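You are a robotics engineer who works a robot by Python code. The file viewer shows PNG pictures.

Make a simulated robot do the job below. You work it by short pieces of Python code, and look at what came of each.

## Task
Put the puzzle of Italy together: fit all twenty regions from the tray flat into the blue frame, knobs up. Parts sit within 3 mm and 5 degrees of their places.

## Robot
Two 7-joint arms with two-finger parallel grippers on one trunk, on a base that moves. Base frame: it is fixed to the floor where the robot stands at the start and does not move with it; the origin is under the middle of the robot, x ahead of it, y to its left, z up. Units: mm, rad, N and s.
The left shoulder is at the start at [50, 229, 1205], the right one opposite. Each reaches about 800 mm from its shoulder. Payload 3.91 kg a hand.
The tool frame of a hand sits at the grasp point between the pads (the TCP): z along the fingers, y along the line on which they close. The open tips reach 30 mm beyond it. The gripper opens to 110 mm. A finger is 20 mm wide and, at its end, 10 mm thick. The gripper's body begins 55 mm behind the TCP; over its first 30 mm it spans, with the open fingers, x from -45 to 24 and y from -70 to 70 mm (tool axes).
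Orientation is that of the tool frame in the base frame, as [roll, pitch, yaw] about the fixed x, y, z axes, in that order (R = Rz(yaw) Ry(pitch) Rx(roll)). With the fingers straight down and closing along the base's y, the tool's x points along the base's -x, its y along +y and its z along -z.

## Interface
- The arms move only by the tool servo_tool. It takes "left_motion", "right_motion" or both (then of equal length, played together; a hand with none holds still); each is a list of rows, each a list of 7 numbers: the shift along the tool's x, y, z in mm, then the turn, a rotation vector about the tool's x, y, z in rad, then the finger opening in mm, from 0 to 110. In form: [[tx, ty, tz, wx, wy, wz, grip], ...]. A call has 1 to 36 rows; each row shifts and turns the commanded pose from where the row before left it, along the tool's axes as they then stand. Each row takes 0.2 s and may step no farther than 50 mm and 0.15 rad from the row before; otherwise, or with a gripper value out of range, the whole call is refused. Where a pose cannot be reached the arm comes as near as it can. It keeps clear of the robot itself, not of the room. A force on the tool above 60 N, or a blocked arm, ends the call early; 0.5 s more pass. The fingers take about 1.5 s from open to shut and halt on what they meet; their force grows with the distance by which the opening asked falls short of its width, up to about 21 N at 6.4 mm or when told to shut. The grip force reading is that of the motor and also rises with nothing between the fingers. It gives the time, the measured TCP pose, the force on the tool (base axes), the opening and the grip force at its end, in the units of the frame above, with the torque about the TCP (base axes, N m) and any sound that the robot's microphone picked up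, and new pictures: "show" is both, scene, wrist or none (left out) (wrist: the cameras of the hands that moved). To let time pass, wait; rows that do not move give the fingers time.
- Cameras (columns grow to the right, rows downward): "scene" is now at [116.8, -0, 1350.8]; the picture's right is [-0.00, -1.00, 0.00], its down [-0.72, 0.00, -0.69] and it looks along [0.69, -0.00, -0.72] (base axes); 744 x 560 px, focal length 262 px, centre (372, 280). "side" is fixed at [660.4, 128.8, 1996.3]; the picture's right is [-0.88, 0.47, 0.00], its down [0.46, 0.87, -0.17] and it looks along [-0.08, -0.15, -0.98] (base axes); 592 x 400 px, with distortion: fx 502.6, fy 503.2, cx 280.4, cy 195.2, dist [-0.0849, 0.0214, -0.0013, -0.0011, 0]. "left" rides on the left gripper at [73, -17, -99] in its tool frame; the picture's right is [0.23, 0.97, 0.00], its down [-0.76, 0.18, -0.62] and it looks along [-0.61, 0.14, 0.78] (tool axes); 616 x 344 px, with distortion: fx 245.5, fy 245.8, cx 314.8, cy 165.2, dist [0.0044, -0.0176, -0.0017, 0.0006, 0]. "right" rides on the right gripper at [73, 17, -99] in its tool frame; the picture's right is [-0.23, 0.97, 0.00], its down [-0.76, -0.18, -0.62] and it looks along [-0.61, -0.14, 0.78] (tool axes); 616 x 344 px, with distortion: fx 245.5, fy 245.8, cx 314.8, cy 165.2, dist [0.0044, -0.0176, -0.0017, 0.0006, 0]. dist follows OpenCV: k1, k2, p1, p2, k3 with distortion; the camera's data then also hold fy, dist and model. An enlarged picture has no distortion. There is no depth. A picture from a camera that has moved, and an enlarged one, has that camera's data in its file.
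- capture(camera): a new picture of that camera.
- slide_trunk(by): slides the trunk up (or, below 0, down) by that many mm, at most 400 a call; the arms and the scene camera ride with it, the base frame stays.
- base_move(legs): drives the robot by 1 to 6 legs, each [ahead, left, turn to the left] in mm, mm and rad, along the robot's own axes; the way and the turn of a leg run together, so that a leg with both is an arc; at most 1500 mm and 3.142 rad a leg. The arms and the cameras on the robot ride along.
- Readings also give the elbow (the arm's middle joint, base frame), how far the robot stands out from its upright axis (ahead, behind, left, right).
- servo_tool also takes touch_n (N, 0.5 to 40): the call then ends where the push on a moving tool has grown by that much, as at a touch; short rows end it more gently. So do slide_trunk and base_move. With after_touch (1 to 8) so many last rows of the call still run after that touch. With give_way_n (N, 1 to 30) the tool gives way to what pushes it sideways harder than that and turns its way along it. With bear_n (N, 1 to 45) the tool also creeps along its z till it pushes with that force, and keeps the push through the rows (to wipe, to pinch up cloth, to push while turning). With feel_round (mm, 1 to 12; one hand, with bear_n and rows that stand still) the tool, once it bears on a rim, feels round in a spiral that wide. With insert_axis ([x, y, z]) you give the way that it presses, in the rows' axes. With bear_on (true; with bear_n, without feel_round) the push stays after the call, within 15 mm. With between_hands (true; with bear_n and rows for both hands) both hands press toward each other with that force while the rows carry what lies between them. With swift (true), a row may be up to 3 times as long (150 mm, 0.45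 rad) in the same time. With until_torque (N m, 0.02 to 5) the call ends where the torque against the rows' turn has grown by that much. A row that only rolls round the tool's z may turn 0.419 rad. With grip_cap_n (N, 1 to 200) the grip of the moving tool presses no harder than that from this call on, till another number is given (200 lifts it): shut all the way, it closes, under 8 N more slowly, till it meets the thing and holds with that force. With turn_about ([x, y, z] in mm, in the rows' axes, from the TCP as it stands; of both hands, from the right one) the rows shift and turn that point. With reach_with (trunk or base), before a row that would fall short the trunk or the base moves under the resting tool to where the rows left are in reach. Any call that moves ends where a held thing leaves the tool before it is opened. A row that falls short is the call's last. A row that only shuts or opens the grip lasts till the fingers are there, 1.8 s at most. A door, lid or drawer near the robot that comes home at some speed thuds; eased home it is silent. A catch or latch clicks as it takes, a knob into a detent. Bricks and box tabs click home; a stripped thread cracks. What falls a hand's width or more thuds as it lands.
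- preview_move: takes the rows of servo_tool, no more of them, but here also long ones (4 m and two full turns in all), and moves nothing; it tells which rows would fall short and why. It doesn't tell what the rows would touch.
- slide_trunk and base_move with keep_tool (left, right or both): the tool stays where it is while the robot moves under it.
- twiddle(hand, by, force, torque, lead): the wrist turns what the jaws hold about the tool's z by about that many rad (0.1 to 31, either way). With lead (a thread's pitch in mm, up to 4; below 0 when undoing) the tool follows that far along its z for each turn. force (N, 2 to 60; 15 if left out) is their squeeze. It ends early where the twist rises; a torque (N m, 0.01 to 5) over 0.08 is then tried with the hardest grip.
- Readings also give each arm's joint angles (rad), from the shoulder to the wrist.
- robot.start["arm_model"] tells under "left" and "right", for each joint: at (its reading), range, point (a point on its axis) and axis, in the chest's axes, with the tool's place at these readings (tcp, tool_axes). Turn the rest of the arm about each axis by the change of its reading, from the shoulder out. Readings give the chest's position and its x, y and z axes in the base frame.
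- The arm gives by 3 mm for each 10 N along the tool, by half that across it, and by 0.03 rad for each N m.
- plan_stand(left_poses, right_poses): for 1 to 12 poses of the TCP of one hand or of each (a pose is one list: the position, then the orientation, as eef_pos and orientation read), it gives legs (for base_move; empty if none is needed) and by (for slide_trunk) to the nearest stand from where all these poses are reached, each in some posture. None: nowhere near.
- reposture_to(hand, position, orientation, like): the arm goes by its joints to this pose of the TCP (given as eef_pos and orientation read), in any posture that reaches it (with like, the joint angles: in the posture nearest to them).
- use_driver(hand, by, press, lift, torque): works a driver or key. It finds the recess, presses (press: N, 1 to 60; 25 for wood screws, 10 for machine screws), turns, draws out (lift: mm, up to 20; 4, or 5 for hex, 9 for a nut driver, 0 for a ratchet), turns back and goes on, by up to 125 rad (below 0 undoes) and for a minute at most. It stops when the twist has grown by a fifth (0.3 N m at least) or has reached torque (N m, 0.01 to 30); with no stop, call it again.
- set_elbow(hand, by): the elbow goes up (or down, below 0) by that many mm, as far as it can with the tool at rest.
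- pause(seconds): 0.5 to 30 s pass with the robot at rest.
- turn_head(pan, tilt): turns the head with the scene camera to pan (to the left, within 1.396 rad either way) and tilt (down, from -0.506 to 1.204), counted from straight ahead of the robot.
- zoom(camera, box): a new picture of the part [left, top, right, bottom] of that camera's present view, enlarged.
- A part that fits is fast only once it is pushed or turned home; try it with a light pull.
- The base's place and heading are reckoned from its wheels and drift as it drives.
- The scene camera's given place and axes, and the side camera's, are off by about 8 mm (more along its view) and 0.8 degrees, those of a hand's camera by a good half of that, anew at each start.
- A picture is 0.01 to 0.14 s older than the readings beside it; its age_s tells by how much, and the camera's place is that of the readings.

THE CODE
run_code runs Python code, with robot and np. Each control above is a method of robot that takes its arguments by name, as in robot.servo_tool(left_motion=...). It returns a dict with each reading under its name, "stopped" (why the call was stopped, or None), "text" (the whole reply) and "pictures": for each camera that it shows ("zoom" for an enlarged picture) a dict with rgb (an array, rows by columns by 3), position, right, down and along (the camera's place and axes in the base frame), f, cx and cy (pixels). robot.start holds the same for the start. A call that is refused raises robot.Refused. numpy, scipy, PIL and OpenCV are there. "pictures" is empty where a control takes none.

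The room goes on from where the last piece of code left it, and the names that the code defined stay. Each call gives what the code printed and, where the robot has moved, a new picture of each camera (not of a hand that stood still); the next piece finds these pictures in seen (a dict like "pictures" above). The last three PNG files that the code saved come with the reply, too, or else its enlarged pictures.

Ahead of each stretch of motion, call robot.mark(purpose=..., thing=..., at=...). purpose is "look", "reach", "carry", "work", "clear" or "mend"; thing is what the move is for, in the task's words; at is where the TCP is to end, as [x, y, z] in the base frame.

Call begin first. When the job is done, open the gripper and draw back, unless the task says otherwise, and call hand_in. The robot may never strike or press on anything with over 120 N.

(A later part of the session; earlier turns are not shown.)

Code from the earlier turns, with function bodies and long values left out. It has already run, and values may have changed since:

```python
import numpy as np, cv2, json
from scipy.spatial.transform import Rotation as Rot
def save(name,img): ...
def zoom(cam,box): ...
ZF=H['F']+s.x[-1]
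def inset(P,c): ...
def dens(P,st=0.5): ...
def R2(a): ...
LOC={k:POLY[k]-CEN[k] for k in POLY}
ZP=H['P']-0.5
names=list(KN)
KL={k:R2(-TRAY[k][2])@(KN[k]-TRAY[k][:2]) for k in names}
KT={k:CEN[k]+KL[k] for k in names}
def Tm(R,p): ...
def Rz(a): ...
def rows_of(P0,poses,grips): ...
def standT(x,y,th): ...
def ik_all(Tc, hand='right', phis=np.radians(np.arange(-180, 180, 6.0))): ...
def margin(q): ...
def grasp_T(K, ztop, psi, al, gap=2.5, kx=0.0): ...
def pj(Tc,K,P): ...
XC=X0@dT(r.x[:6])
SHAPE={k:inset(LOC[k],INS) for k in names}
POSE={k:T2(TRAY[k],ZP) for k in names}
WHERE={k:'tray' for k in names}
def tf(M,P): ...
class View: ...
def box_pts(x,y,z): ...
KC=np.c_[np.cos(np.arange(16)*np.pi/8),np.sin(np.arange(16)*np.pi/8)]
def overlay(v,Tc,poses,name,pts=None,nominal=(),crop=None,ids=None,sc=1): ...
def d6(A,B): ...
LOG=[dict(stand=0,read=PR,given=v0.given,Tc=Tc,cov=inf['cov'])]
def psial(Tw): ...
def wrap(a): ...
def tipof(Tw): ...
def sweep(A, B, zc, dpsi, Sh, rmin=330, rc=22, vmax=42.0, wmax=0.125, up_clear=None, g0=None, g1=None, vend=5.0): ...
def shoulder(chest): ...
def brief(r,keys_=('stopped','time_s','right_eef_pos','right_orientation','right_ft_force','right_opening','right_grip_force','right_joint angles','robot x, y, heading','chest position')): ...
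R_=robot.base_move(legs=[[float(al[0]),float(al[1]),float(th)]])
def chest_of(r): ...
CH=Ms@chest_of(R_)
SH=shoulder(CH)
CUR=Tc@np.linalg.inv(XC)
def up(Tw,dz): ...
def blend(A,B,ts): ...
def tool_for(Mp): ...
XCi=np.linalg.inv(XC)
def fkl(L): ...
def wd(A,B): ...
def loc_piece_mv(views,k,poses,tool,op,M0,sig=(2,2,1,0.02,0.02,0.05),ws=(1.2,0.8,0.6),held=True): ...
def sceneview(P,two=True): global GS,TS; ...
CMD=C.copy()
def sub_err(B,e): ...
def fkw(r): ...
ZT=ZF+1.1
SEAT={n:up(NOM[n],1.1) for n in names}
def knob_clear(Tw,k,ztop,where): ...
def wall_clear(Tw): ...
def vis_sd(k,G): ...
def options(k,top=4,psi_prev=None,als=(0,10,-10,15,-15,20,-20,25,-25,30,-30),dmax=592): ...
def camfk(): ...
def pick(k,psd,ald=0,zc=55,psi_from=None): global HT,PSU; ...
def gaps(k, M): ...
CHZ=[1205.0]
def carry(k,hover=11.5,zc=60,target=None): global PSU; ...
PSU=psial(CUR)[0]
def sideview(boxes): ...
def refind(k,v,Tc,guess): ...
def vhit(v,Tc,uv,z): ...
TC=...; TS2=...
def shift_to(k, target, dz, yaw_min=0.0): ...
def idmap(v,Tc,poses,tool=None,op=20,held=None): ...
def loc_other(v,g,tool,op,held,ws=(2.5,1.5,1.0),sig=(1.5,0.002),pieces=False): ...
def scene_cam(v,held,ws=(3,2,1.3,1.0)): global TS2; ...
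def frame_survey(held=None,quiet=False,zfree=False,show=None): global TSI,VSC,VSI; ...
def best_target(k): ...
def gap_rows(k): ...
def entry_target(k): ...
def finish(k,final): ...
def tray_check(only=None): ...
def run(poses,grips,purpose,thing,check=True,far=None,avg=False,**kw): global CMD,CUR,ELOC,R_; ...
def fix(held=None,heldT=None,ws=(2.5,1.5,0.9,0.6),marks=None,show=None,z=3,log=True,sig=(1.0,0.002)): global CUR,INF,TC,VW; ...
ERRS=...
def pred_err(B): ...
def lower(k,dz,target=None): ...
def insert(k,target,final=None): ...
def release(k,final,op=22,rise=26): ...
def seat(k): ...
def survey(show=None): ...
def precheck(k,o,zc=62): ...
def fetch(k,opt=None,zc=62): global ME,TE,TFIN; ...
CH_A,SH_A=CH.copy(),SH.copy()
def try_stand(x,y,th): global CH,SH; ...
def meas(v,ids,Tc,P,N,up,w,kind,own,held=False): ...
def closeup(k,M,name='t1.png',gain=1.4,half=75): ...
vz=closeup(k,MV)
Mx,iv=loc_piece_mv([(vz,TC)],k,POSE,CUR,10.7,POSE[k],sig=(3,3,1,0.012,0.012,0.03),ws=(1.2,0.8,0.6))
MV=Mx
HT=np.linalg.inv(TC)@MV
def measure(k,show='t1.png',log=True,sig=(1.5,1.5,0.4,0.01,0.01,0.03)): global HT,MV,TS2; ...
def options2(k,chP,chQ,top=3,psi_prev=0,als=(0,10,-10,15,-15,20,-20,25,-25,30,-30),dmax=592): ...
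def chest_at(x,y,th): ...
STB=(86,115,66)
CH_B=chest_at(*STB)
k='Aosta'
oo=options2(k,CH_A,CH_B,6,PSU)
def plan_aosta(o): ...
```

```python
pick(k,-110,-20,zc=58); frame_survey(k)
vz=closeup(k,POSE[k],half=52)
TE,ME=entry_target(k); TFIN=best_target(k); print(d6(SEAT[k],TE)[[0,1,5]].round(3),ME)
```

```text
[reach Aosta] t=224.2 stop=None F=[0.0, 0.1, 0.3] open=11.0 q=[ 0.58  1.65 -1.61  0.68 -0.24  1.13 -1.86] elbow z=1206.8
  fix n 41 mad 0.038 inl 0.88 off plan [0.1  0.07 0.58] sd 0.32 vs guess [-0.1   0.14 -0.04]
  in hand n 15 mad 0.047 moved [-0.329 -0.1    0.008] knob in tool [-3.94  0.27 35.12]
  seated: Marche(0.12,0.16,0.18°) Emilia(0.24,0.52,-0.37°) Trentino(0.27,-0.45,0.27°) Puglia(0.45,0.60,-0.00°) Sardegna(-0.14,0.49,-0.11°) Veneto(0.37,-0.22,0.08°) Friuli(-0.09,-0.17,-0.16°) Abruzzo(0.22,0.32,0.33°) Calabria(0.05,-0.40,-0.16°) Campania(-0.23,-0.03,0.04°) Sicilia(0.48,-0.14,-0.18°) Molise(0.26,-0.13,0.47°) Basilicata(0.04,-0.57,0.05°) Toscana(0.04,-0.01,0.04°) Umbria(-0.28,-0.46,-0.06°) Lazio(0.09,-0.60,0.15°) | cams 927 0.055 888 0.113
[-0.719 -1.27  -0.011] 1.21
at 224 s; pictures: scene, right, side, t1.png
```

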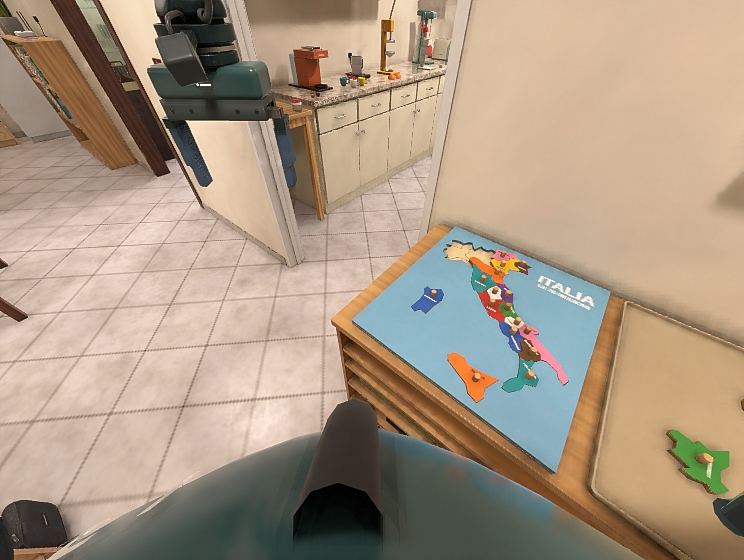

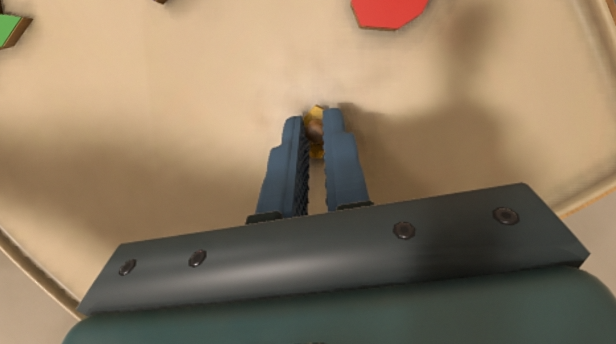

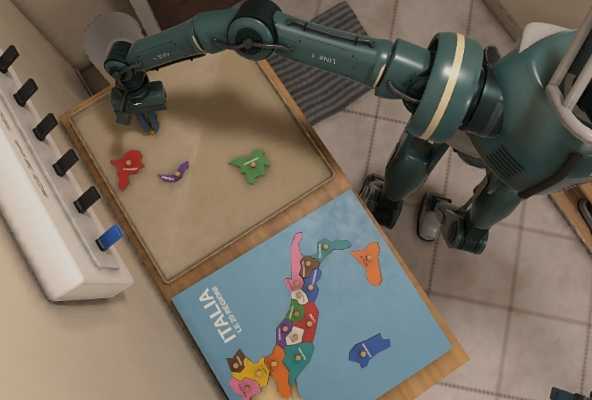

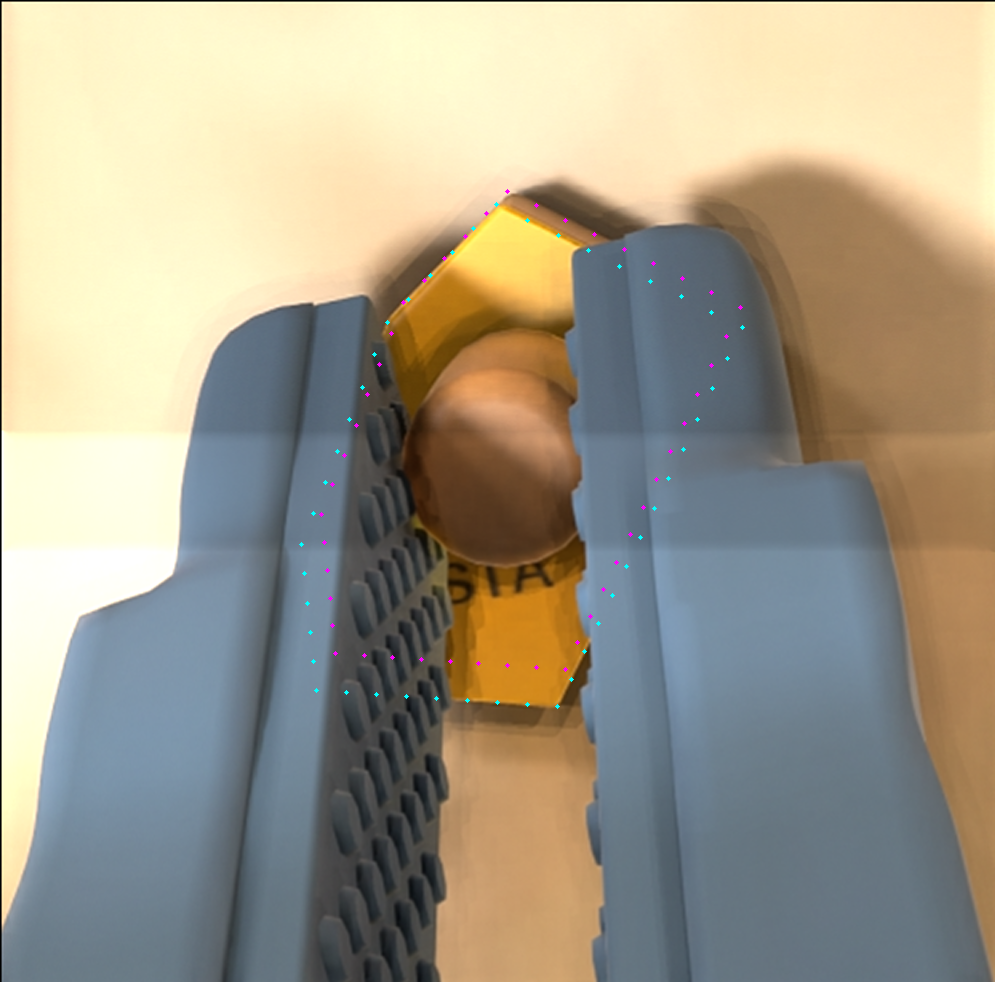

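```python
rot,Ls=camfk(); FKROT=rot; FKOFF=[(tipof(fkl(L)),wd(fkl(L),L['Tc']@XCi)[:3]) for L in Ls]
Pl=tool_for(TE); Mb=CH_B@np.linalg.inv(CH_A); Wn=up(Pl,55); Wn[:2,3]+=[-60,-25]; W=np.linalg.inv(Mb)@Wn
dps=wrap(psial(W)[0]-psial(CUR)[0]); p,hh=sweep(CUR,W,ZP+62,dps,SH); run(p,0,'carry',k,far=hh); PSU+=dps
assert not R_['stopped']
th0=np.arctan2(CH[1,0],CH[0,0]); dth=np.radians(STB[2])-th0; dl=R2(-dth/2-th0)@(np.array(STB[:2])-CH[:2,3])/(np.sin(dth/2)/(dth/2)); print(dl,dth)
ch0=chest_of(R_); od0=R_['robot x, y, heading']
robot.mark(purpose='carry',thing=k,at=[round(float(x),1) for x in Wn[:3,3]])
R_=robot.base_move(legs=[[float(dl[0]),float(dl[1]),float(dth)]]); brief(R_); print(R_['stands out'])
```

```text
[carry Aosta] t=229.9 stop=None F=[0.4, 1.0, 1.5] open=11.0 q=[-1.07  2.55  0.23  1.26 -1.03  1.03  2.12] elbow z=1312.4
[26.22684911 12.87695943] 0.37305341208971676
stopped: None | time_s: 231.8 | eef_pos: [724.6, 386.6, 956.7] | orientation: [-3.134, -0.345, -0.733] | ft_force: [0.1, 0.0, 0.1] | opening: 11.0 | grip_force: 20.6 | joint angles: [-1.066, 2.55, 0.23, 1.264, -1.028, 1.026, 2.119] | robot x, y, heading: [90.0, 111.3, 1.147] | chest position: [86.8, 113.8, 1203.0]
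[582.0, 295.0, 446.0, 517.0]
at 232 s; pictures: scene, right, left, side
```

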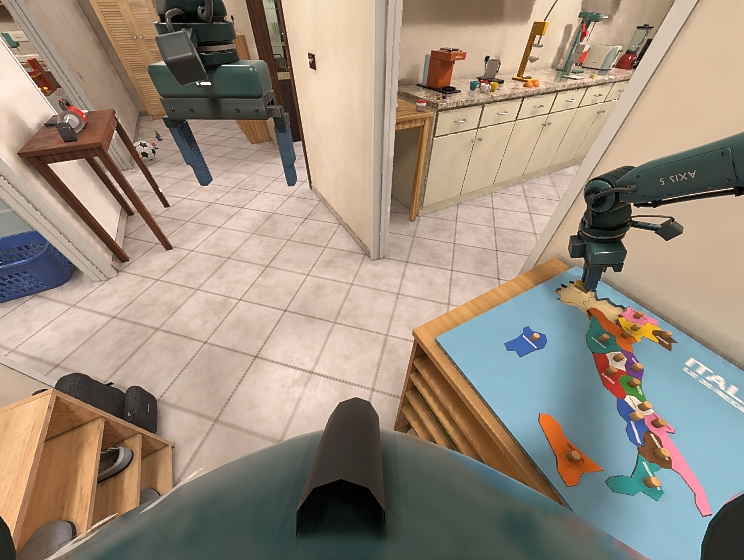

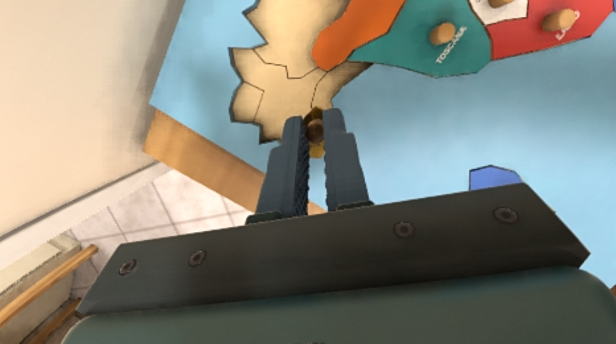

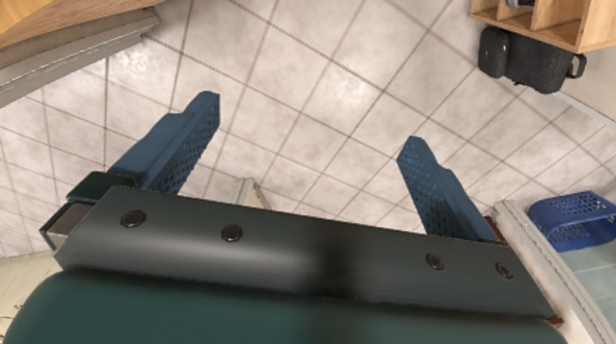

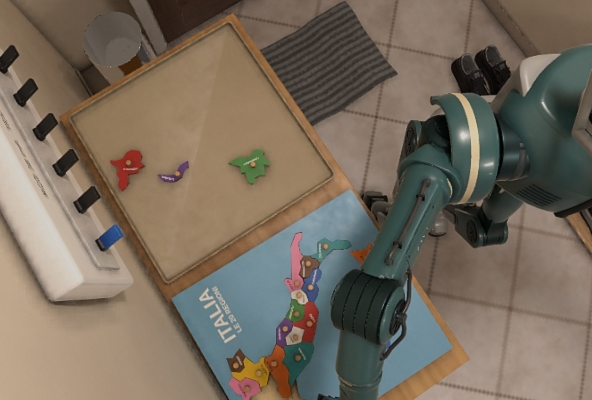

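```python
ch1=chest_of(R_)
def planar(M,z=1205): return Tm(Rz(np.arctan2(M[1,0],M[0,0])),[M[0,3],M[1,3],z])
Mo=planar(ch1)@np.linalg.inv(planar(ch0)); CH_old=CH.copy(); TS_old=TS2.copy()
CH=Mo@CH; CUR=Mo@CUR; g=Mo@TS2; g[2,3]+=R_['chest position'][2]-CHZ[0]; CHZ[0]=R_['chest position'][2]; POSE[k]=CUR@XC@HT
TS2=g; vS=sceneview(np.array([780,400,ZF])); Tn,iS=loc_other(vS,g,CUR,11,k,ws=(7,4,2.5,1.5,1.0),sig=(8,0.015),pieces=True); print(iS['n'],iS['mad'],iS['d'].round(4))
Mc=Tn@np.linalg.inv(g); c0=np.array([650,250,ZF]); yaw=np.arctan2(Mc[1,0],Mc[0,0]); sh_=tf(Mc,c0)-c0; print('odometry error',sh_.round(2),yaw)
Mc=Tm(Rz(yaw),c0+[sh_[0],sh_[1],0]-Rz(yaw)@c0); Mb=Mc@Mo; TS2=Tn
CH=Mb@CH_old; SH=shoulder(CH); CUR=Mc@CUR; CMD=Mb@CMD; Rb=Mb[:3,:3]; PSU+=np.arctan2(Rb[1,0],Rb[0,0])
ERRS=[(tf(Mb,p_),np.r_[Rb@e[:3],Rb@e[3:]],2) for p_,e,s_ in ERRS]; FKOFF=[(tf(Mb,p_),Rb@d_) for p_,d_ in FKOFF]; STAND=2; NLOG=len(LOG)
def fk_guess():
    F=fkw(R_); p=tipof(F); new=[(tipof(fkl(L)),wd(fkl(L),L['Tc']@XCi)[:3]) for L in LOG[NLOG:] if L['good']]; al=FKOFF+new
    w=np.array([np.exp(-np.linalg.norm(a-p)/150) for a,b in al]); w[len(FKOFF):]*=8; dp=np.array([b for a,b in al])
    R=F[:3,:3]@Rot.from_rotvec(FKROT).as_matrix(); return Tm(R,p+(dp*w[:,None]).sum(0)/w.sum()-25*R[:,2])
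fix(held=k,heldT=HT,marks=[n for n in names if WHERE[n]=='frame'],ws=(4,2.5,1.5,0.9,0.6),sig=(3,0.006)); print(SH,wd(CMD,CUR).round(4),pred_err(CUR).round(4))
B=tool_for(up(TE,12.5)); p,hh=sweep(CUR,B,ZP+62,wrap(psial(B)[0]-psial(CUR)[0]),SH); e=wd(CMD,CUR); pp=p+[tool_for(TE),up(tool_for(TE),26)]
print(robot.preview_move(right_motion=rows_of(CMD,[sub_err(x,e) for x in pp],[0]*len(pp)))['text'],[round(wall_clear(x)) for x in pp])
qq,el=ik_all(np.linalg.inv(CH)@B); m=margin(qq).min(1); j=np.where(m>0)[0]; print(np.c_[qq[j].round(2),m[j].round(2),el[j,2].round()+1205][::2])
overlay(vS,TS2,{},'t1.png',iS['uv'],sc=0.8)
```

```text
260 0.08515819750817505 [-0.5465  1.8444  0.9879  0.0027 -0.0013 -0.0041]
odometry error [ 0.51  2.37 -0.48] 0.003871256986240487
  fix n 712 mad 0.098 inl 0.89 off plan [-1.11 -0.36  0.53] sd 0.25 vs guess [-0.94 -0.29  0.81]
[ 316.23954051   66.68410065 1205.        ] [-1.4239  0.3698  2.9101  0.0089  0.0023  0.0025] [-0.4385  0.6919  2.4429  0.0021  0.0028 -0.0024]
right hand would fall short: row 3, 4, 5, 6, 8 (row 3: joint 1, 2 at its end (1 is at the shoulder); short by 14.0 mm and 0.0 rad; another posture of the arm reaches the last pose; with reach_with the robot looks for a place from which the rows are in reach) [85, 71, 51, 35, 29, 29, 29, 29, 29]
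[[   1.67    0.63   -2.48    0.74    1.95   -1.2    -1.23    0.08 1215.  ]
 [   1.6     0.69   -2.25    0.74    1.75   -1.27   -1.21    0.32 1201.  ]
 [   1.52    0.72   -2.      0.74    1.55   -1.35   -1.2     0.57 1185.  ]
 [   1.43    0.75   -1.74    0.74    1.36   -1.42   -1.21    0.58 1167.  ]
 [   1.32    0.75   -1.47    0.74    1.17   -1.5    -1.23    0.51 1148.  ]
 [   1.23    0.73   -1.21    0.74    0.97   -1.56   -1.27    0.44 1130.  ]
 [   1.14    0.7    -0.96    0.74    0.78   -1.62   -1.32    0.39 1112.  ]
 [   1.07    0.65   -0.72    0.74    0.58   -1.67   -1.38    0.34 1095.  ]
 [   1.02    0.59   -0.49    0.74    0.38   -1.71   -1.45    0.3  1082.  ]
 [   0.99    0.52   -0.28    0.74    0.17   -1.73   -1.52    0.28 1071.  ]
 [   0.97    0.44   -0.07    0.74   -0.04   -1.73   -1.6     0.28 1063.  ]
 [   0.97    0.37    0.12    0.74   -0.24   -1.72   -1.68    0.29 1059.  ]
 [   0.99    0.3     0.31    0.74   -0.45   -1.69   -1.75    0.31 1059.  ]
 [   1.02    0.23    0.5     0.74   -0.65   -1.65   -1.81    0.35 1063.  ]
 [   1.06    0.17    0.69    0.74   -0.85   -1.6    -1.87    0.41 1071.  ]
 [   1.11    0.11    0.87    0.74   -1.04   -1.54   -1.92    0.47 1082.  ]
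 [   1.18    0.07    1.06    0.74   -1.24   -1.47   -1.95    0.47 1095.  ]
 [   1.24    0.04    1.26    0.74   -1.43   -1.4    -1.97    0.44 1112.  ]
 [   1.32    0.03    1.45    0.74   -1.62   -1.32   -1.97    0.43 1130.  ]
 [   1.39    0.02    1.64    0.74   -1.82   -1.24   -1.96    0.43 1148.  ]
 [   1.46    0.04    1.84    0.74   -2.03   -1.17   -1.93    0.44 1167.  ]
 [   1.53    0.06    2.03    0.74   -2.24   -1.11   -1.88    0.46 1185.  ]
 [   1.6     0.1     2.22    0.74   -2.46   -1.05   -1.82    0.34 1201.  ]
 [   1.65    0.15    2.41    0.74   -2.7    -1.01   -1.75    0.16 1215.  ]
 [   1.67    0.63   -2.48    0.74   -1.19    1.2     1.91    0.08 1215.  ]
 [   1.6     0.69   -2.25    0.74   -1.39    1.27    1.93    0.32 1201.  ]
 [   1.52    0.72   -2.      0.74   -1.59    1.35    1.94    0.57 1185.  ]
 [   1.43    0.75   -1.74    0.74   -1.78    1.42    1.93    0.58 1167.  ]
 [   1.32    0.75   -1.47    0.74   -1.97    1.5     1.91    0.51 1148.  ]
 [   1.23    0.73   -1.21    0.74   -2.17    1.56    1.87    0.44 1130.  ]
 [   1.14    0.7    -0.96    0.74   -2.36    1.62    1.82    0.39 1112.  ]
 [   1.07    0.65   -0.72    0.74   -2.56    1.67    1.76    0.3  1095.  ]
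 [   1.02    0.59   -0.49    0.74   -2.77    1.71    1.69    0.1  1082.  ]
 [   0.99    0.3     0.31    0.74    2.69    1.69    1.39    0.17 1059.  ]
 [   1.02    0.23    0.5     0.74    2.49    1.65    1.33    0.35 1063.  ]
 [   1.06    0.17    0.69    0.74    2.29    1.6     1.27    0.41 1071.  ]
 [   1.11    0.11    0.87    0.74    2.1     1.54    1.23    0.47 1082.  ]
 [   1.18    0.07    1.06    0.74    1.91    1.47    1.19    0.47 1095.  ]
 [   1.24    0.04    1.26    0.74    1.71    1.4     1.18    0.44 1112.  ]
 [   1.32    0.03    1.45    0.74    1.52    1.32    1.17    0.43 1130.  ]
 [   1.39    0.02    1.64    0.74    1.32    1.24    1.18    0.43 1148.  ]
 [   1.46    0.04    1.84    0.74    1.12    1.17    1.21    0.44 1167.  ]
 [   1.53    0.06    2.03    0.74    0.9     1.11    1.26    0.46 1185.  ]
 [   1.6     0.1     2.22    0.74    0.68    1.05    1.32    0.34 1201.  ]
 [   1.65    0.15    2.41    0.74    0.44    1.01    1.39    0.16 1215.  ]]
at 232 s; pictures: scene, side, t1.png
```

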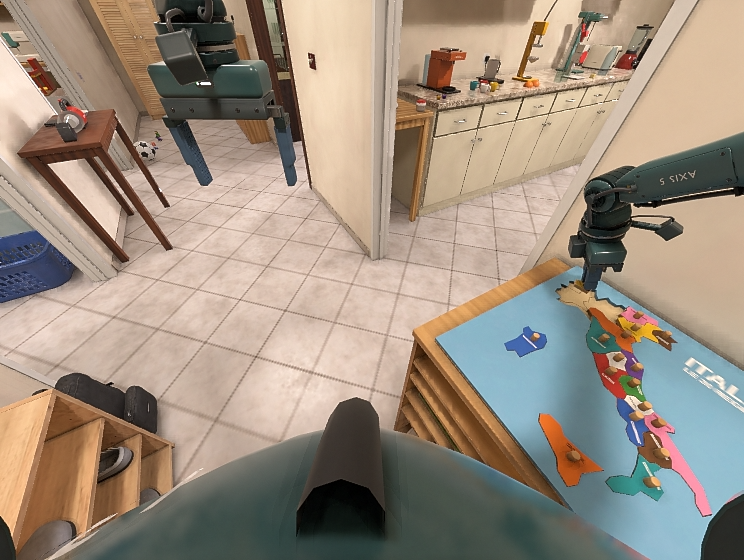

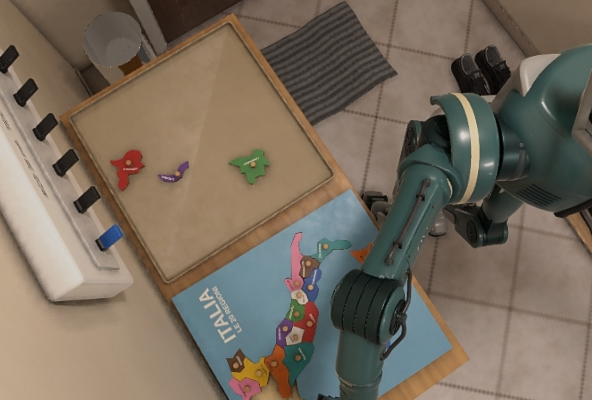

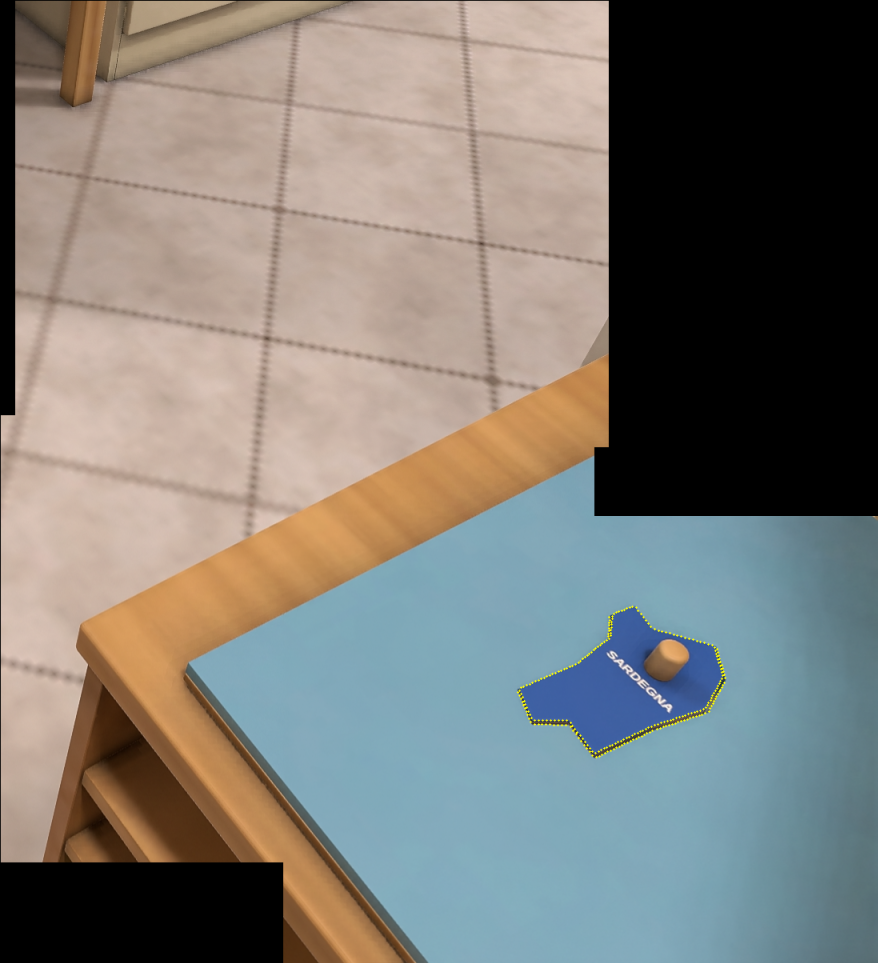

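```python
def sceneview(P,two=True):
    c=pj(TS2,(261.9,372,280),np.asarray(P,float)); bx=[[c[0]-62,c[1]-46.5,c[0]+62,c[1]+46.5]]
    for Q in ([570,150,ZF],[540,320,ZF],[730,270,ZF]):
        c2=pj(TS2,(261.9,372,280),np.array(Q))
        if np.abs(c2-c).max()>35: bx.append([c2[0]-62,c2[1]-46.5,c2[0]+62,c2[1]+46.5])
    bx=[np.array(b)+np.tile([max(0,-b[0])+min(0,744-b[2]),max(0,-b[1])+min(0,560-b[3])],2) for b in bx]
    return View([zoom('scene',b) for b in bx])
vS=sceneview(np.array([780,400,ZF])); Tn,iS=loc_other(vS,g,CUR,11,k,ws=(5,3,2,1.3,1.0),sig=(8,0.015),pieces=True); print(iS['n'],iS['mad'],iS['d'].round(4))
M2=Tn@np.linalg.inv(g); yaw=np.arctan2(M2[1,0],M2[0,0]); sh_=tf(M2,c0)-c0; print('odometry error',sh_.round(2),yaw)
Mc2=Tm(Rz(yaw),c0+[sh_[0],sh_[1],0]-Rz(yaw)@c0); Md=Mc2@np.linalg.inv(Mc); TS2=Tn
CH=Md@CH; SH=shoulder(CH); CMD=Md@CMD; ERRS.pop(); LOG[-1]['good']=False
fix(held=k,heldT=HT,marks=[n for n in names if WHERE[n]=='frame'],ws=(2.5,1.5,0.9,0.6),sig=(2,0.004)); print(SH,wd(CMD,CUR).round(4),pred_err(CUR).round(4))
def line(A,B,vmax=44.):
    d=wd(A,B); n=max(3,int(np.ceil(max(np.linalg.norm(d[:3])/vmax,np.linalg.norm(d[3:])/0.12)*1.3))); t=np.arange(1,n+1)/n
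    return blend(A,B,list(0.5*t+0.5*(3*t*t-2*t**3)))
thB=np.arctan2(CH[1,0],CH[0,0]); e=wd(CMD,CUR); res_=[]
for az,r_,dz in ((-30,300,0),(-45,300,0),(-45,400,0),(-60,300,0),(-60,400,0),(-75,330,0),(-75,430,0),(-60,480,0),(-90,400,0)):
    A=CUR.copy(); a=thB+np.radians(az); A[:2,3]=SH[:2]+r_*np.array([np.cos(a),np.sin(a)])+190*A[:2,2]; A[2,3]+=dz
    p1=line(CUR,A); p2,_=sweep(A,B,ZP+62,wrap(psial(B)[0]-psial(A)[0]),SH,rmin=280); pp=p1+p2+[tool_for(TE)]
    t=robot.preview_move(right_motion=rows_of(CMD,[sub_err(x,e) for x in pp],[0]*len(pp)))['text'] if len(pp)<=36 else 'long'
    print(az,r_,tipof(A).round(),round(np.linalg.norm(tipof(A)-tipof(CUR))),len(p1),len(p2),t[:140])
save('t1.png',np.zeros((8,8,3),np.uint8))
```

```text
2429 0.09109502386041231 [-0.3531 -0.2304 -0.8627  0.0003 -0.003  -0.0031]
odometry error [-0.56  2.06  0.85] 0.004313040856988505
  fix n 712 mad 0.098 inl 0.89 off plan [-0.02  0.    0.  ] sd 0.24 vs guess [ 0.16 -0.01  0.81]
[ 315.25318761   66.22677582 1205.        ] [-0.322   0.649   2.9121  0.0088  0.0021  0.002 ] [-0.3184  0.7223  2.4431  0.0021  0.0028 -0.0024]
-30 300 [614. 196. 934.] 220 7 14 right hand would fall short: row 17, 18, 19, 20, 22 (row 17: joint 1, 2 at its end (1 is at the shoulder); short by 12.0 mm and 0.0 rad; ano
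-45 300 [651. 127. 934.] 268 8 15 every row is in reach
-45 400 [744. 162. 934.] 222 7 13 right hand would fall short: row 16, 17, 18, 19, 21 (row 16: joint 1, 2 at its end (1 is at the shoulder); short by 13.0 mm and 0.0 rad; ano
-60 300 [669.  51. 934.] 338 10 16 every row is in reach
-60 400 [768.  61. 934.] 325 10 16 right hand would fall short: row 22, 23, 24, 25, 27 (row 22: joint 1, 2 at its end (1 is at the shoulder); short by 19.0 mm and 0.0 rad; ano
-75 330 [696. -32. 934.] 417 13 18 right hand would fall short: row 27, 28, 29, 30, 32 (row 27: joint 1, 2 at its end (1 is at the shoulder); short by 13.0 mm and 0.0 rad; ano
-75 430 [795. -48. 934.] 437 13 18 right hand would fall short: row 27, 28, 29, 30, 32 (row 27: joint 1, 2 at its end (1 is at the shoulder); short by 19.0 mm and 0.0 rad; ano
-60 480 [848.  69. 934.] 336 10 16 right hand would fall short: row 21, 22, 23, 24, 25, 27 (row 21: joint 1, 2 at its end (1 is at the shoulder); short by 7.0 mm and 0.0 rad; 
-90 400 [ 735. -144.  934.] 527 16 21 long
at 232 s; pictures: scene, side, t1.png
```

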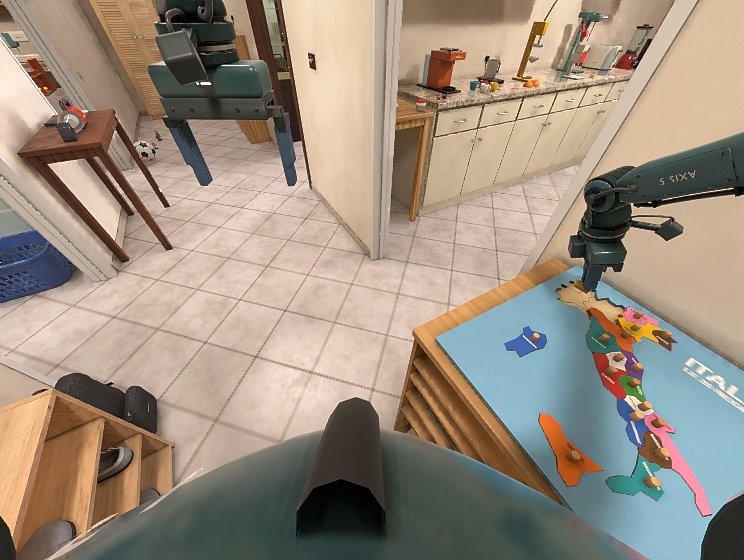

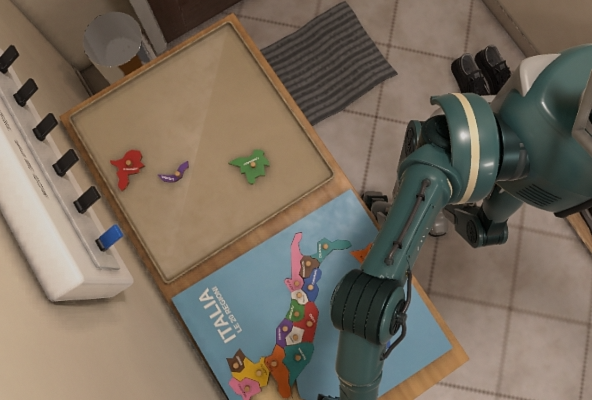

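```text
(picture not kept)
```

```python
A=CUR.copy(); a=thB+np.radians(-47); A[:2,3]=SH[:2]+292*np.array([np.cos(a),np.sin(a)])+190*A[:2,2]
p1=line(CUR,A,36); p2,_=sweep(A,B,ZP+62,wrap(psial(B)[0]-psial(A)[0]),SH,rmin=280); pp=p1+p2+[tool_for(TE)]; e=wd(CMD,CUR)
t=robot.preview_move(right_motion=rows_of(CMD,[sub_err(x,e) for x in pp],[0]*len(pp)))['text']; print(t)
assert 'every row' in t
run(p1,0,'mend',k); brief(R_,('right_joint angles','right_elbow'))
p2,hh=sweep(CUR,B,ZP+62,wrap(psial(B)[0]-psial(CUR)[0]),SH,rmin=280); pp=p2+[tool_for(TE)]
t=robot.preview_move(right_motion=rows_of(CMD,[sub_err(x,e) for x in pp],[0]*len(pp)))['text']; print(t,min(wall_clear(x) for x in pp))
if 'every row' in t and not R_['stopped']:
    run(p2,0,'carry',k,far=hh); measure(k)
```

```text
right hand would fall short: row 22, 23, 24, 25, 27 (row 22: joint 1, 2 at its end (1 is at the shoulder); short by 11.0 mm and 0.0 rad; another posture of the arm reaches the last pose; with reach_with the robot looks for a place from which the rows are in reach)
Traceback (most recent call last):
  File "code76", line 5, in <module>
    assert 'every row' in t
           ^^^^^^^^^^^^^^^^
AssertionError
at 232 s; pictures: scene, side
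```

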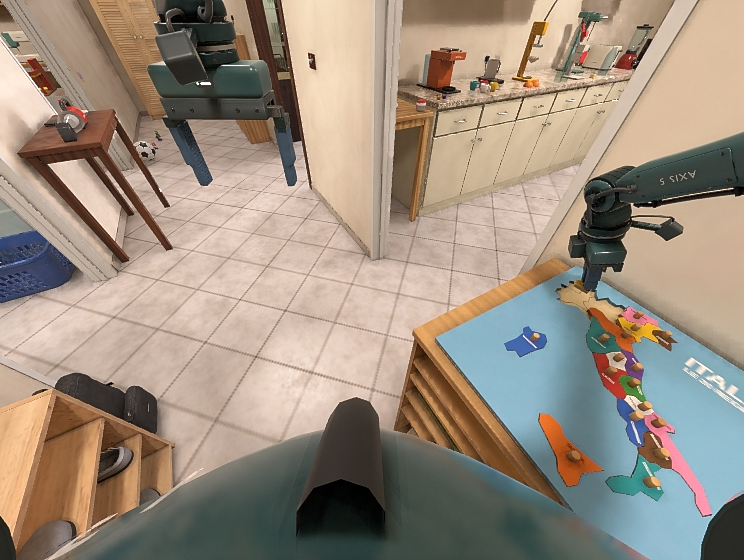

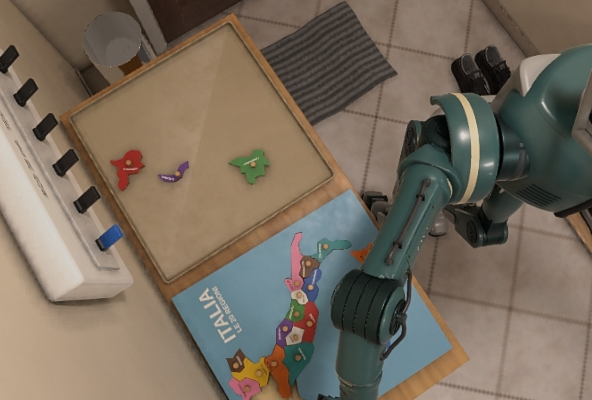

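```python
A=CUR.copy(); a=thB+np.radians(-45); A[:2,3]=SH[:2]+300*np.array([np.cos(a),np.sin(a)])+190*A[:2,2]
p1=line(CUR,A); run(p1,0,'mend',k); brief(R_,('right_joint angles','right_elbow'))
def pv_place():
    p2,hh=sweep(CUR,B,ZP+62,wrap(psial(B)[0]-psial(CUR)[0]),SH,rmin=280); pp=p2+[tool_for(TE)]; e=wd(CMD,CUR)
    t=robot.preview_move(right_motion=rows_of(CMD,[sub_err(x,e) for x in pp],[0]*len(pp)))['text']; print(t,min(wall_clear(x) for x in pp)); return p2,hh,'every row' in t
p2,hh,ok=pv_place()
qq,el=ik_all(np.linalg.inv(CH)@CUR); m=margin(qq).min(1); j=np.where((m>0)&(qq[:,1]>1.57)&(qq[:,5]>0))[0]; print(np.c_[qq[j].round(2),m[j].round(2),el[j,2].round()+1205])
```

```text
[mend Aosta] t=233.8 stop=None F=[-0.6, 0.0, -0.6] open=11.0
joint angles: [-0.201, 2.264, -0.609, 2.218, -1.695, 0.798, 2.525] | elbow: [562.2, 12.0, 1384.4]
every row is in reach 29.350826408709736
[[  -0.42    2.51   -0.62    2.22   -1.57    0.49    2.54    0.05 1420.  ]
 [  -0.35    2.44   -0.61    2.22   -1.61    0.58    2.54    0.13 1414.  ]
 [  -0.28    2.36   -0.61    2.22   -1.64    0.68    2.53    0.21 1404.  ]
 [  -0.2     2.28   -0.62    2.22   -1.68    0.77    2.52    0.28 1392.  ]
 [  -0.12    2.21   -0.63    2.22   -1.71    0.87    2.5     0.3  1377.  ]
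 [  -0.02    2.13   -0.67    2.22   -1.74    0.96    2.48    0.3  1360.  ]
 [   0.1     2.06   -0.72    2.22   -1.78    1.05    2.46    0.3  1341.  ]
 [   0.24    2.     -0.8     2.22   -1.81    1.15    2.44    0.3  1320.  ]
 [   0.42    1.94   -0.91    2.22   -1.84    1.24    2.41    0.3  1297.  ]
 [   0.66    1.89   -1.09    2.22   -1.88    1.33    2.38    0.3  1273.  ]
 [   0.95    1.85   -1.32    2.22   -1.92    1.42    2.35    0.3  1248.  ]
 [   1.29    1.84   -1.59    2.22   -1.96    1.51    2.32    0.3  1222.  ]
 [   1.62    1.86   -1.87    2.22   -2.      1.6     2.28    0.3  1196.  ]
 [   1.91    1.89   -2.09    2.22   -2.05    1.68    2.24    0.3  1169.  ]
 [   2.13    1.95   -2.25    2.22   -2.1     1.76    2.19    0.24 1142.  ]
 [   2.31    2.01   -2.36    2.22   -2.16    1.85    2.14    0.16 1115.  ]
 [   2.44    2.08   -2.43    2.22   -2.22    1.92    2.08    0.08 1089.  ]
 [   2.56    2.15   -2.48    2.22   -2.29    2.      2.02    0.01 1064.  ]]
at 234 s; pictures: scene, right, side
```

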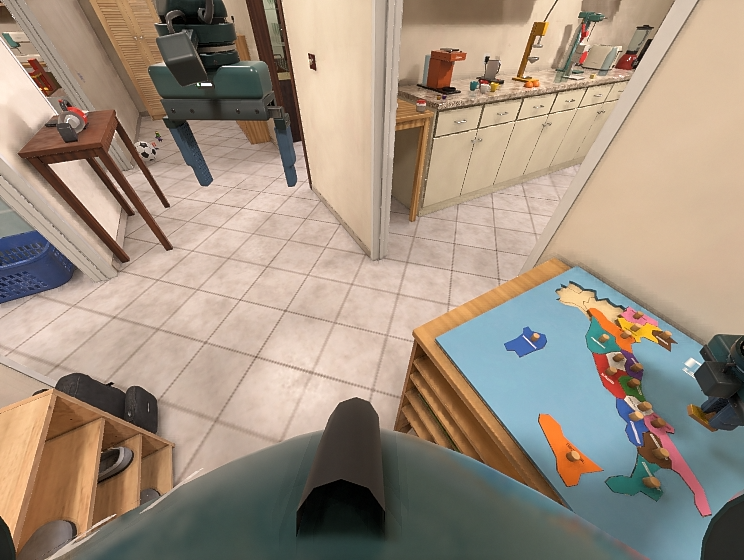

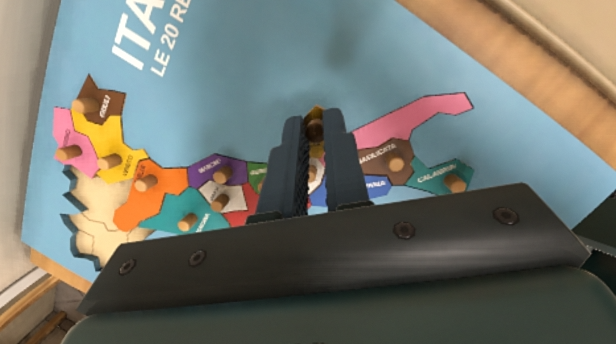

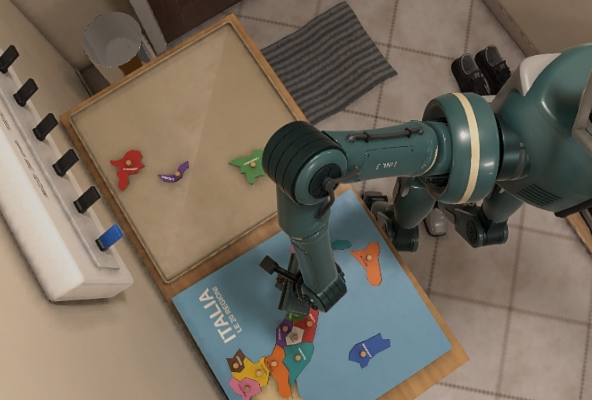

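```python
import inspect
robot.mark(purpose='mend',thing='Aosta',at=[round(float(x),1) for x in CUR[:3,3]])
R_=robot.set_elbow(hand='right',by=-140)
print(R_['stopped'],R_['right_joint angles'],R_['right_elbow'],R_['right_eef_pos'],R_['right_opening'],R_['right_ft_force'])
print(CUR[:3,3])
p2,hh,ok=pv_place(); print(ok,len(p2))
```

```text
None [0.909, 1.85, -1.283, 2.218, -1.915, 1.419, 2.356] [571.7, -106.8, 1248.9] [644.1, 128.5, 955.6] 11.0 [0.4, 0.8, -0.6]
[644.35764449 132.22050998 957.71894374]
every row is in reach 29.350826408709736
True 15
at 236 s; pictures: scene, side
```

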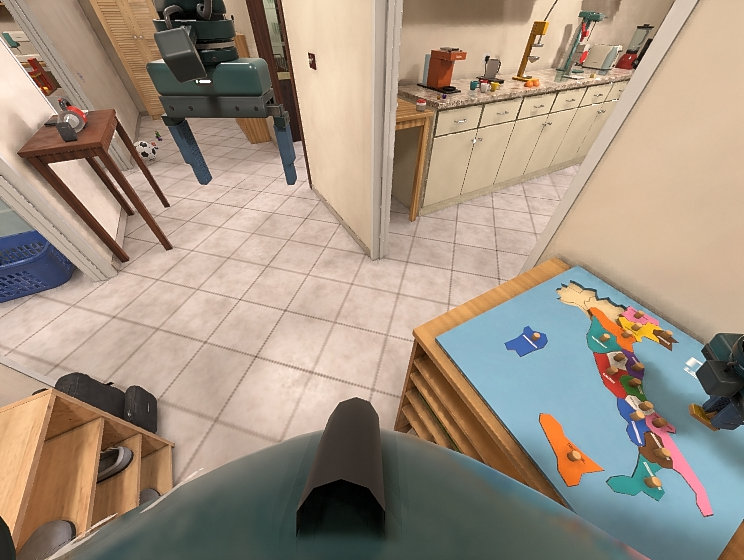

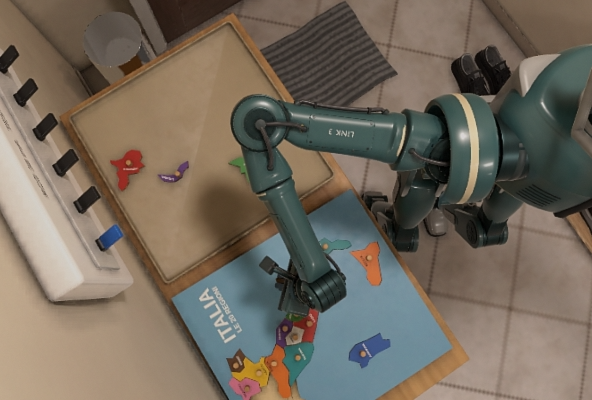

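```python
dps=wrap(psial(B)[0]-psial(CUR)[0]); print(np.degrees(PSU),np.degrees(dps),np.degrees(psial(CUR)[0]),np.degrees(psial(B)[0]))
run(p2,0,'carry',k,far=hh)
PSU=psial(CUR)[0]+2*np.pi*np.round((PSU-psial(CUR)[0])/(2*np.pi)); print(np.degrees(PSU))
measure(k)
```

```text
-222.17394157111625 -0.11768028882406342 138.3423963658303 138.22471607700624
[carry Aosta] t=239.3 stop=None F=[-0.3, 0.7, -0.5] open=11.0 q=[ 1.22  0.73 -1.2   0.73 -2.18  1.56  1.87] elbow z=1127.8
-221.77528392299376
  fix n 432 mad 0.088 inl 0.88 off plan [-0.62  0.77  0.18] sd 0.24 vs guess [ 0.32  0.07 -1.9 ]
  Aosta: dx -1.33 dy -0.37 dz 12.68 tilt 0.004 -0.002 deg -0.25 gaps {'rim': 0.18} | fit [(15, 0.059), (22, 0.133)] hand only [(15, 0.043)] [-1.31 -0.33 12.74] both [-1.33 -0.37 12.68] slip [0.03 0.14 0.05] scene 751 0.063
at 239 s; pictures: scene, right, side, t1.png
```

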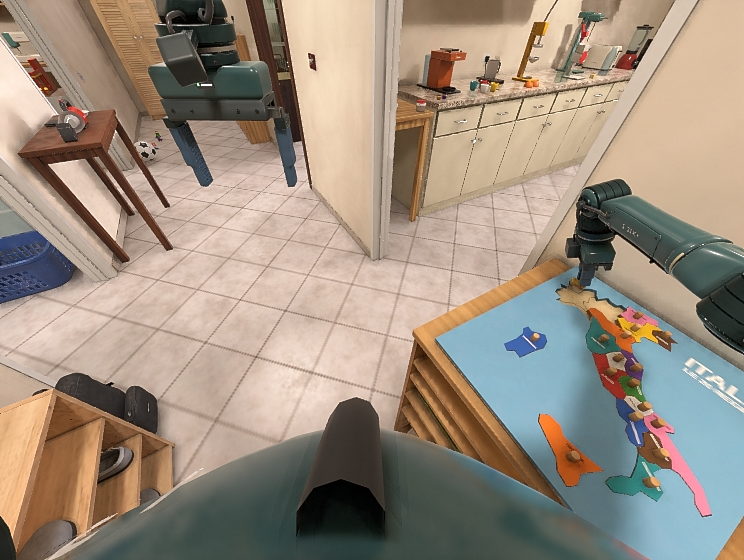

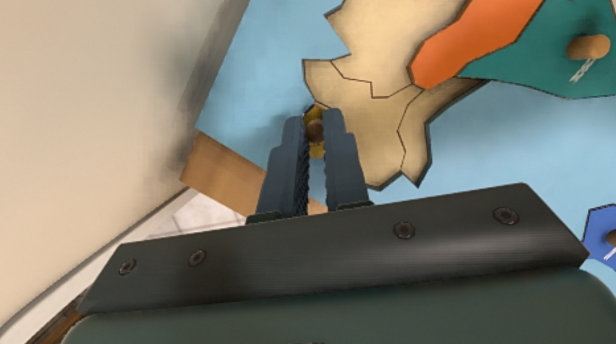

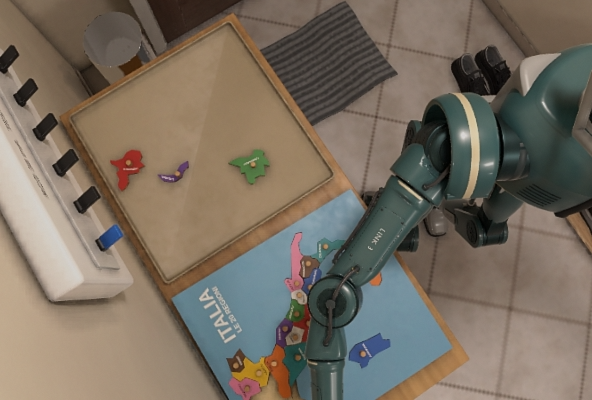

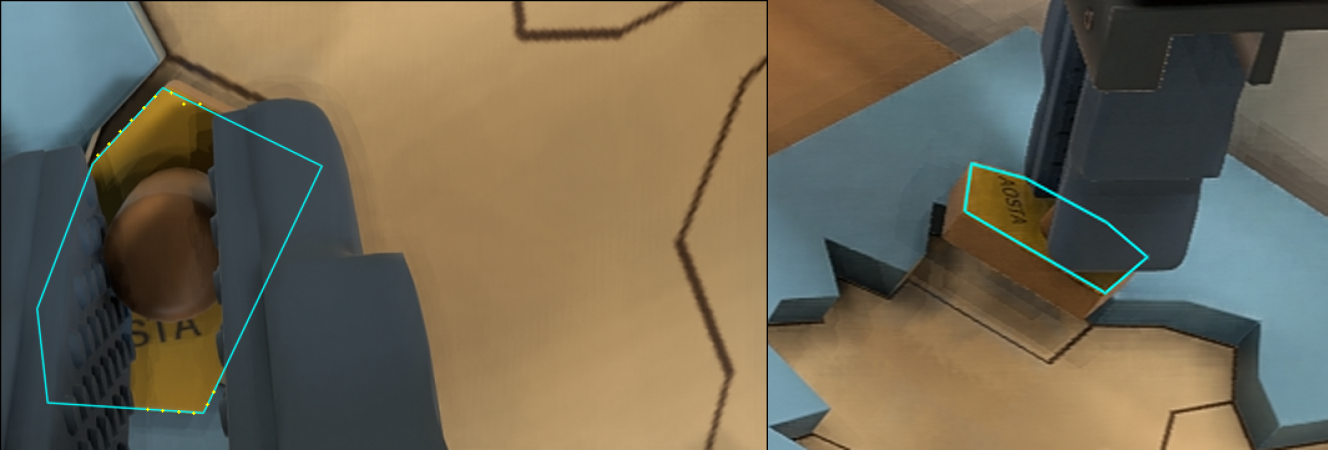

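```python
ok=seat(k); print(ok, tray_check())
for n in ['Liguria','Piemonte','Lombardia']: print(n, options(n,5,psi_prev=PSU))
```

```text
[carry Aosta] t=241.2 stop=None F=[0.3, -0.1, -0.1] open=11.0
  fix n 401 mad 0.089 inl 0.90 off plan [-0.73  0.26  0.13] sd 0.23 vs guess [ 0.4   0.23 -0.62]
  Aosta: dx -0.85 dy 0.09 dz 0.77 tilt 0.004 -0.001 deg -0.12 gaps {'rim': 0.06} | fit [(15, 0.035), (1, 0.056)] hand only [(15, 0.033)] [-0.85  0.09  0.78] both [-0.85  0.09  0.77] slip [-0.04 -0.04  0.1 ] scene 735 0.061
[clear Aosta] t=243.0 stop=None F=[0.3, -0.6, -0.1] open=21.7
  fix n 517 mad 0.084 inl 0.86 off plan [0.26 0.01 0.45] sd 0.24 vs guess [ 0.45 -0.14 -1.12]
  tray: moved? [] hidden []
True []
Liguria [(np.float64(1.44), -150, 0, {'d': [520.0, 535.0], 'az': [-97.0, -29.0], 'q7': [-0.5, 2.0], 'wall': 53, 'knob': np.float64(34.6), 'vis': np.float64(0.16)}), (np.float64(1.48), -140, 0, {'d': [520.0, 535.0], 'az': [-97.0, -29.0], 'q7': [-0.6, 1.8], 'wall': 42, 'knob': np.float64(33.9), 'vis': np.float64(0.16)}), (np.float64(1.53), -130, 0, {'d': [520.0, 535.0], 'az': [-97.0, -29.0], 'q7': [-0.8, 1.7], 'wall': 31, 'knob': np.float64(34.4), 'vis': np.float64(0.16)}), (np.float64(1.61), -160, 0, {'d': [520.0, 535.0], 'az': [-97.0, -29.0], 'q7': [-0.3, 2.2], 'wall': 54, 'knob': np.float64(35.9), 'vis': np.float64(0.16)}), (np.float64(1.99), -120, 0, {'d': [520.0, 535.0], 'az': [-97.0, -29.0], 'q7': [-1.0, 1.5], 'wall': 24, 'knob': np.float64(36.1), 'vis': np.float64(0.17)})]
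Piemonte [(np.float64(4.56), -180, -20, {'d': [577.0, 585.0], 'az': [-103.0, -21.0], 'q7': [-0.2, 2.2], 'wall': 35, 'knob': np.float64(4.8), 'vis': np.float64(0.09)}), (np.float64(4.6), -190, -20, {'d': [570.0, 597.0], 'az': [-102.0, -22.0], 'q7': [-0.0, 2.3], 'wall': 35, 'knob': np.float64(5.6), 'vis': np.float64(0.09)}), (np.float64(4.81), -170, -20, {'d': [586.0, 573.0], 'az': [-104.0, -21.0], 'q7': [-0.5, 2.1], 'wall': 32, 'knob': np.float64(3.2), 'vis': np.float64(0.09)}), (np.float64(4.83), -170, -25, {'d': [576.0, 577.0], 'az': [-105.0, -19.0], 'q7': [-0.4, 2.1], 'wall': 47, 'knob': np.float64(3.2), 'vis': np.float64(0.09)}), (np.float64(4.87), -180, -25, {'d': [565.0, 592.0], 'az': [-104.0, -19.0], 'q7': [-0.2, 2.2], 'wall': 50, 'knob': np.float64(4.8), 'vis': np.float64(0.09)})]
Lombardia [(np.float64(2.16), -150, -10, {'d': [346.0, 559.0], 'az': [-109.0, -32.0], 'q7': [-0.3, 2.0], 'wall': 27, 'knob': np.float64(35.1), 'vis': np.float64(0.1)}), (np.float64(2.42), -160, -10, {'d': [340.0, 565.0], 'az': [-108.0, -32.0], 'q7': [-0.1, 2.2], 'wall': 24, 'knob': np.float64(38.0), 'vis': np.float64(0.11)}), (np.float64(2.48), -150, -15, {'d': [342.0, 559.0], 'az': [-112.0, -30.0], 'q7': [-0.3, 2.0], 'wall': 30, 'knob': np.float64(35.0), 'vis': np.float64(0.1)}), (np.float64(2.62), -140, -10, {'d': [352.0, 552.0], 'az': [-109.0, -32.0], 'q7': [-0.4, 1.9], 'wall': 16, 'knob': np.float64(33.1), 'vis': np.float64(0.1)}), (np.float64(2.66), -140, -15, {'d': [351.0, 550.0], 'az': [-112.0, -30.0], 'q7': [-0.5, 1.9], 'wall': 25, 'knob': np.float64(33.0), 'vis': np.float64(0.1)})]
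at 243 s; pictures: scene, right, side, t1.png
```

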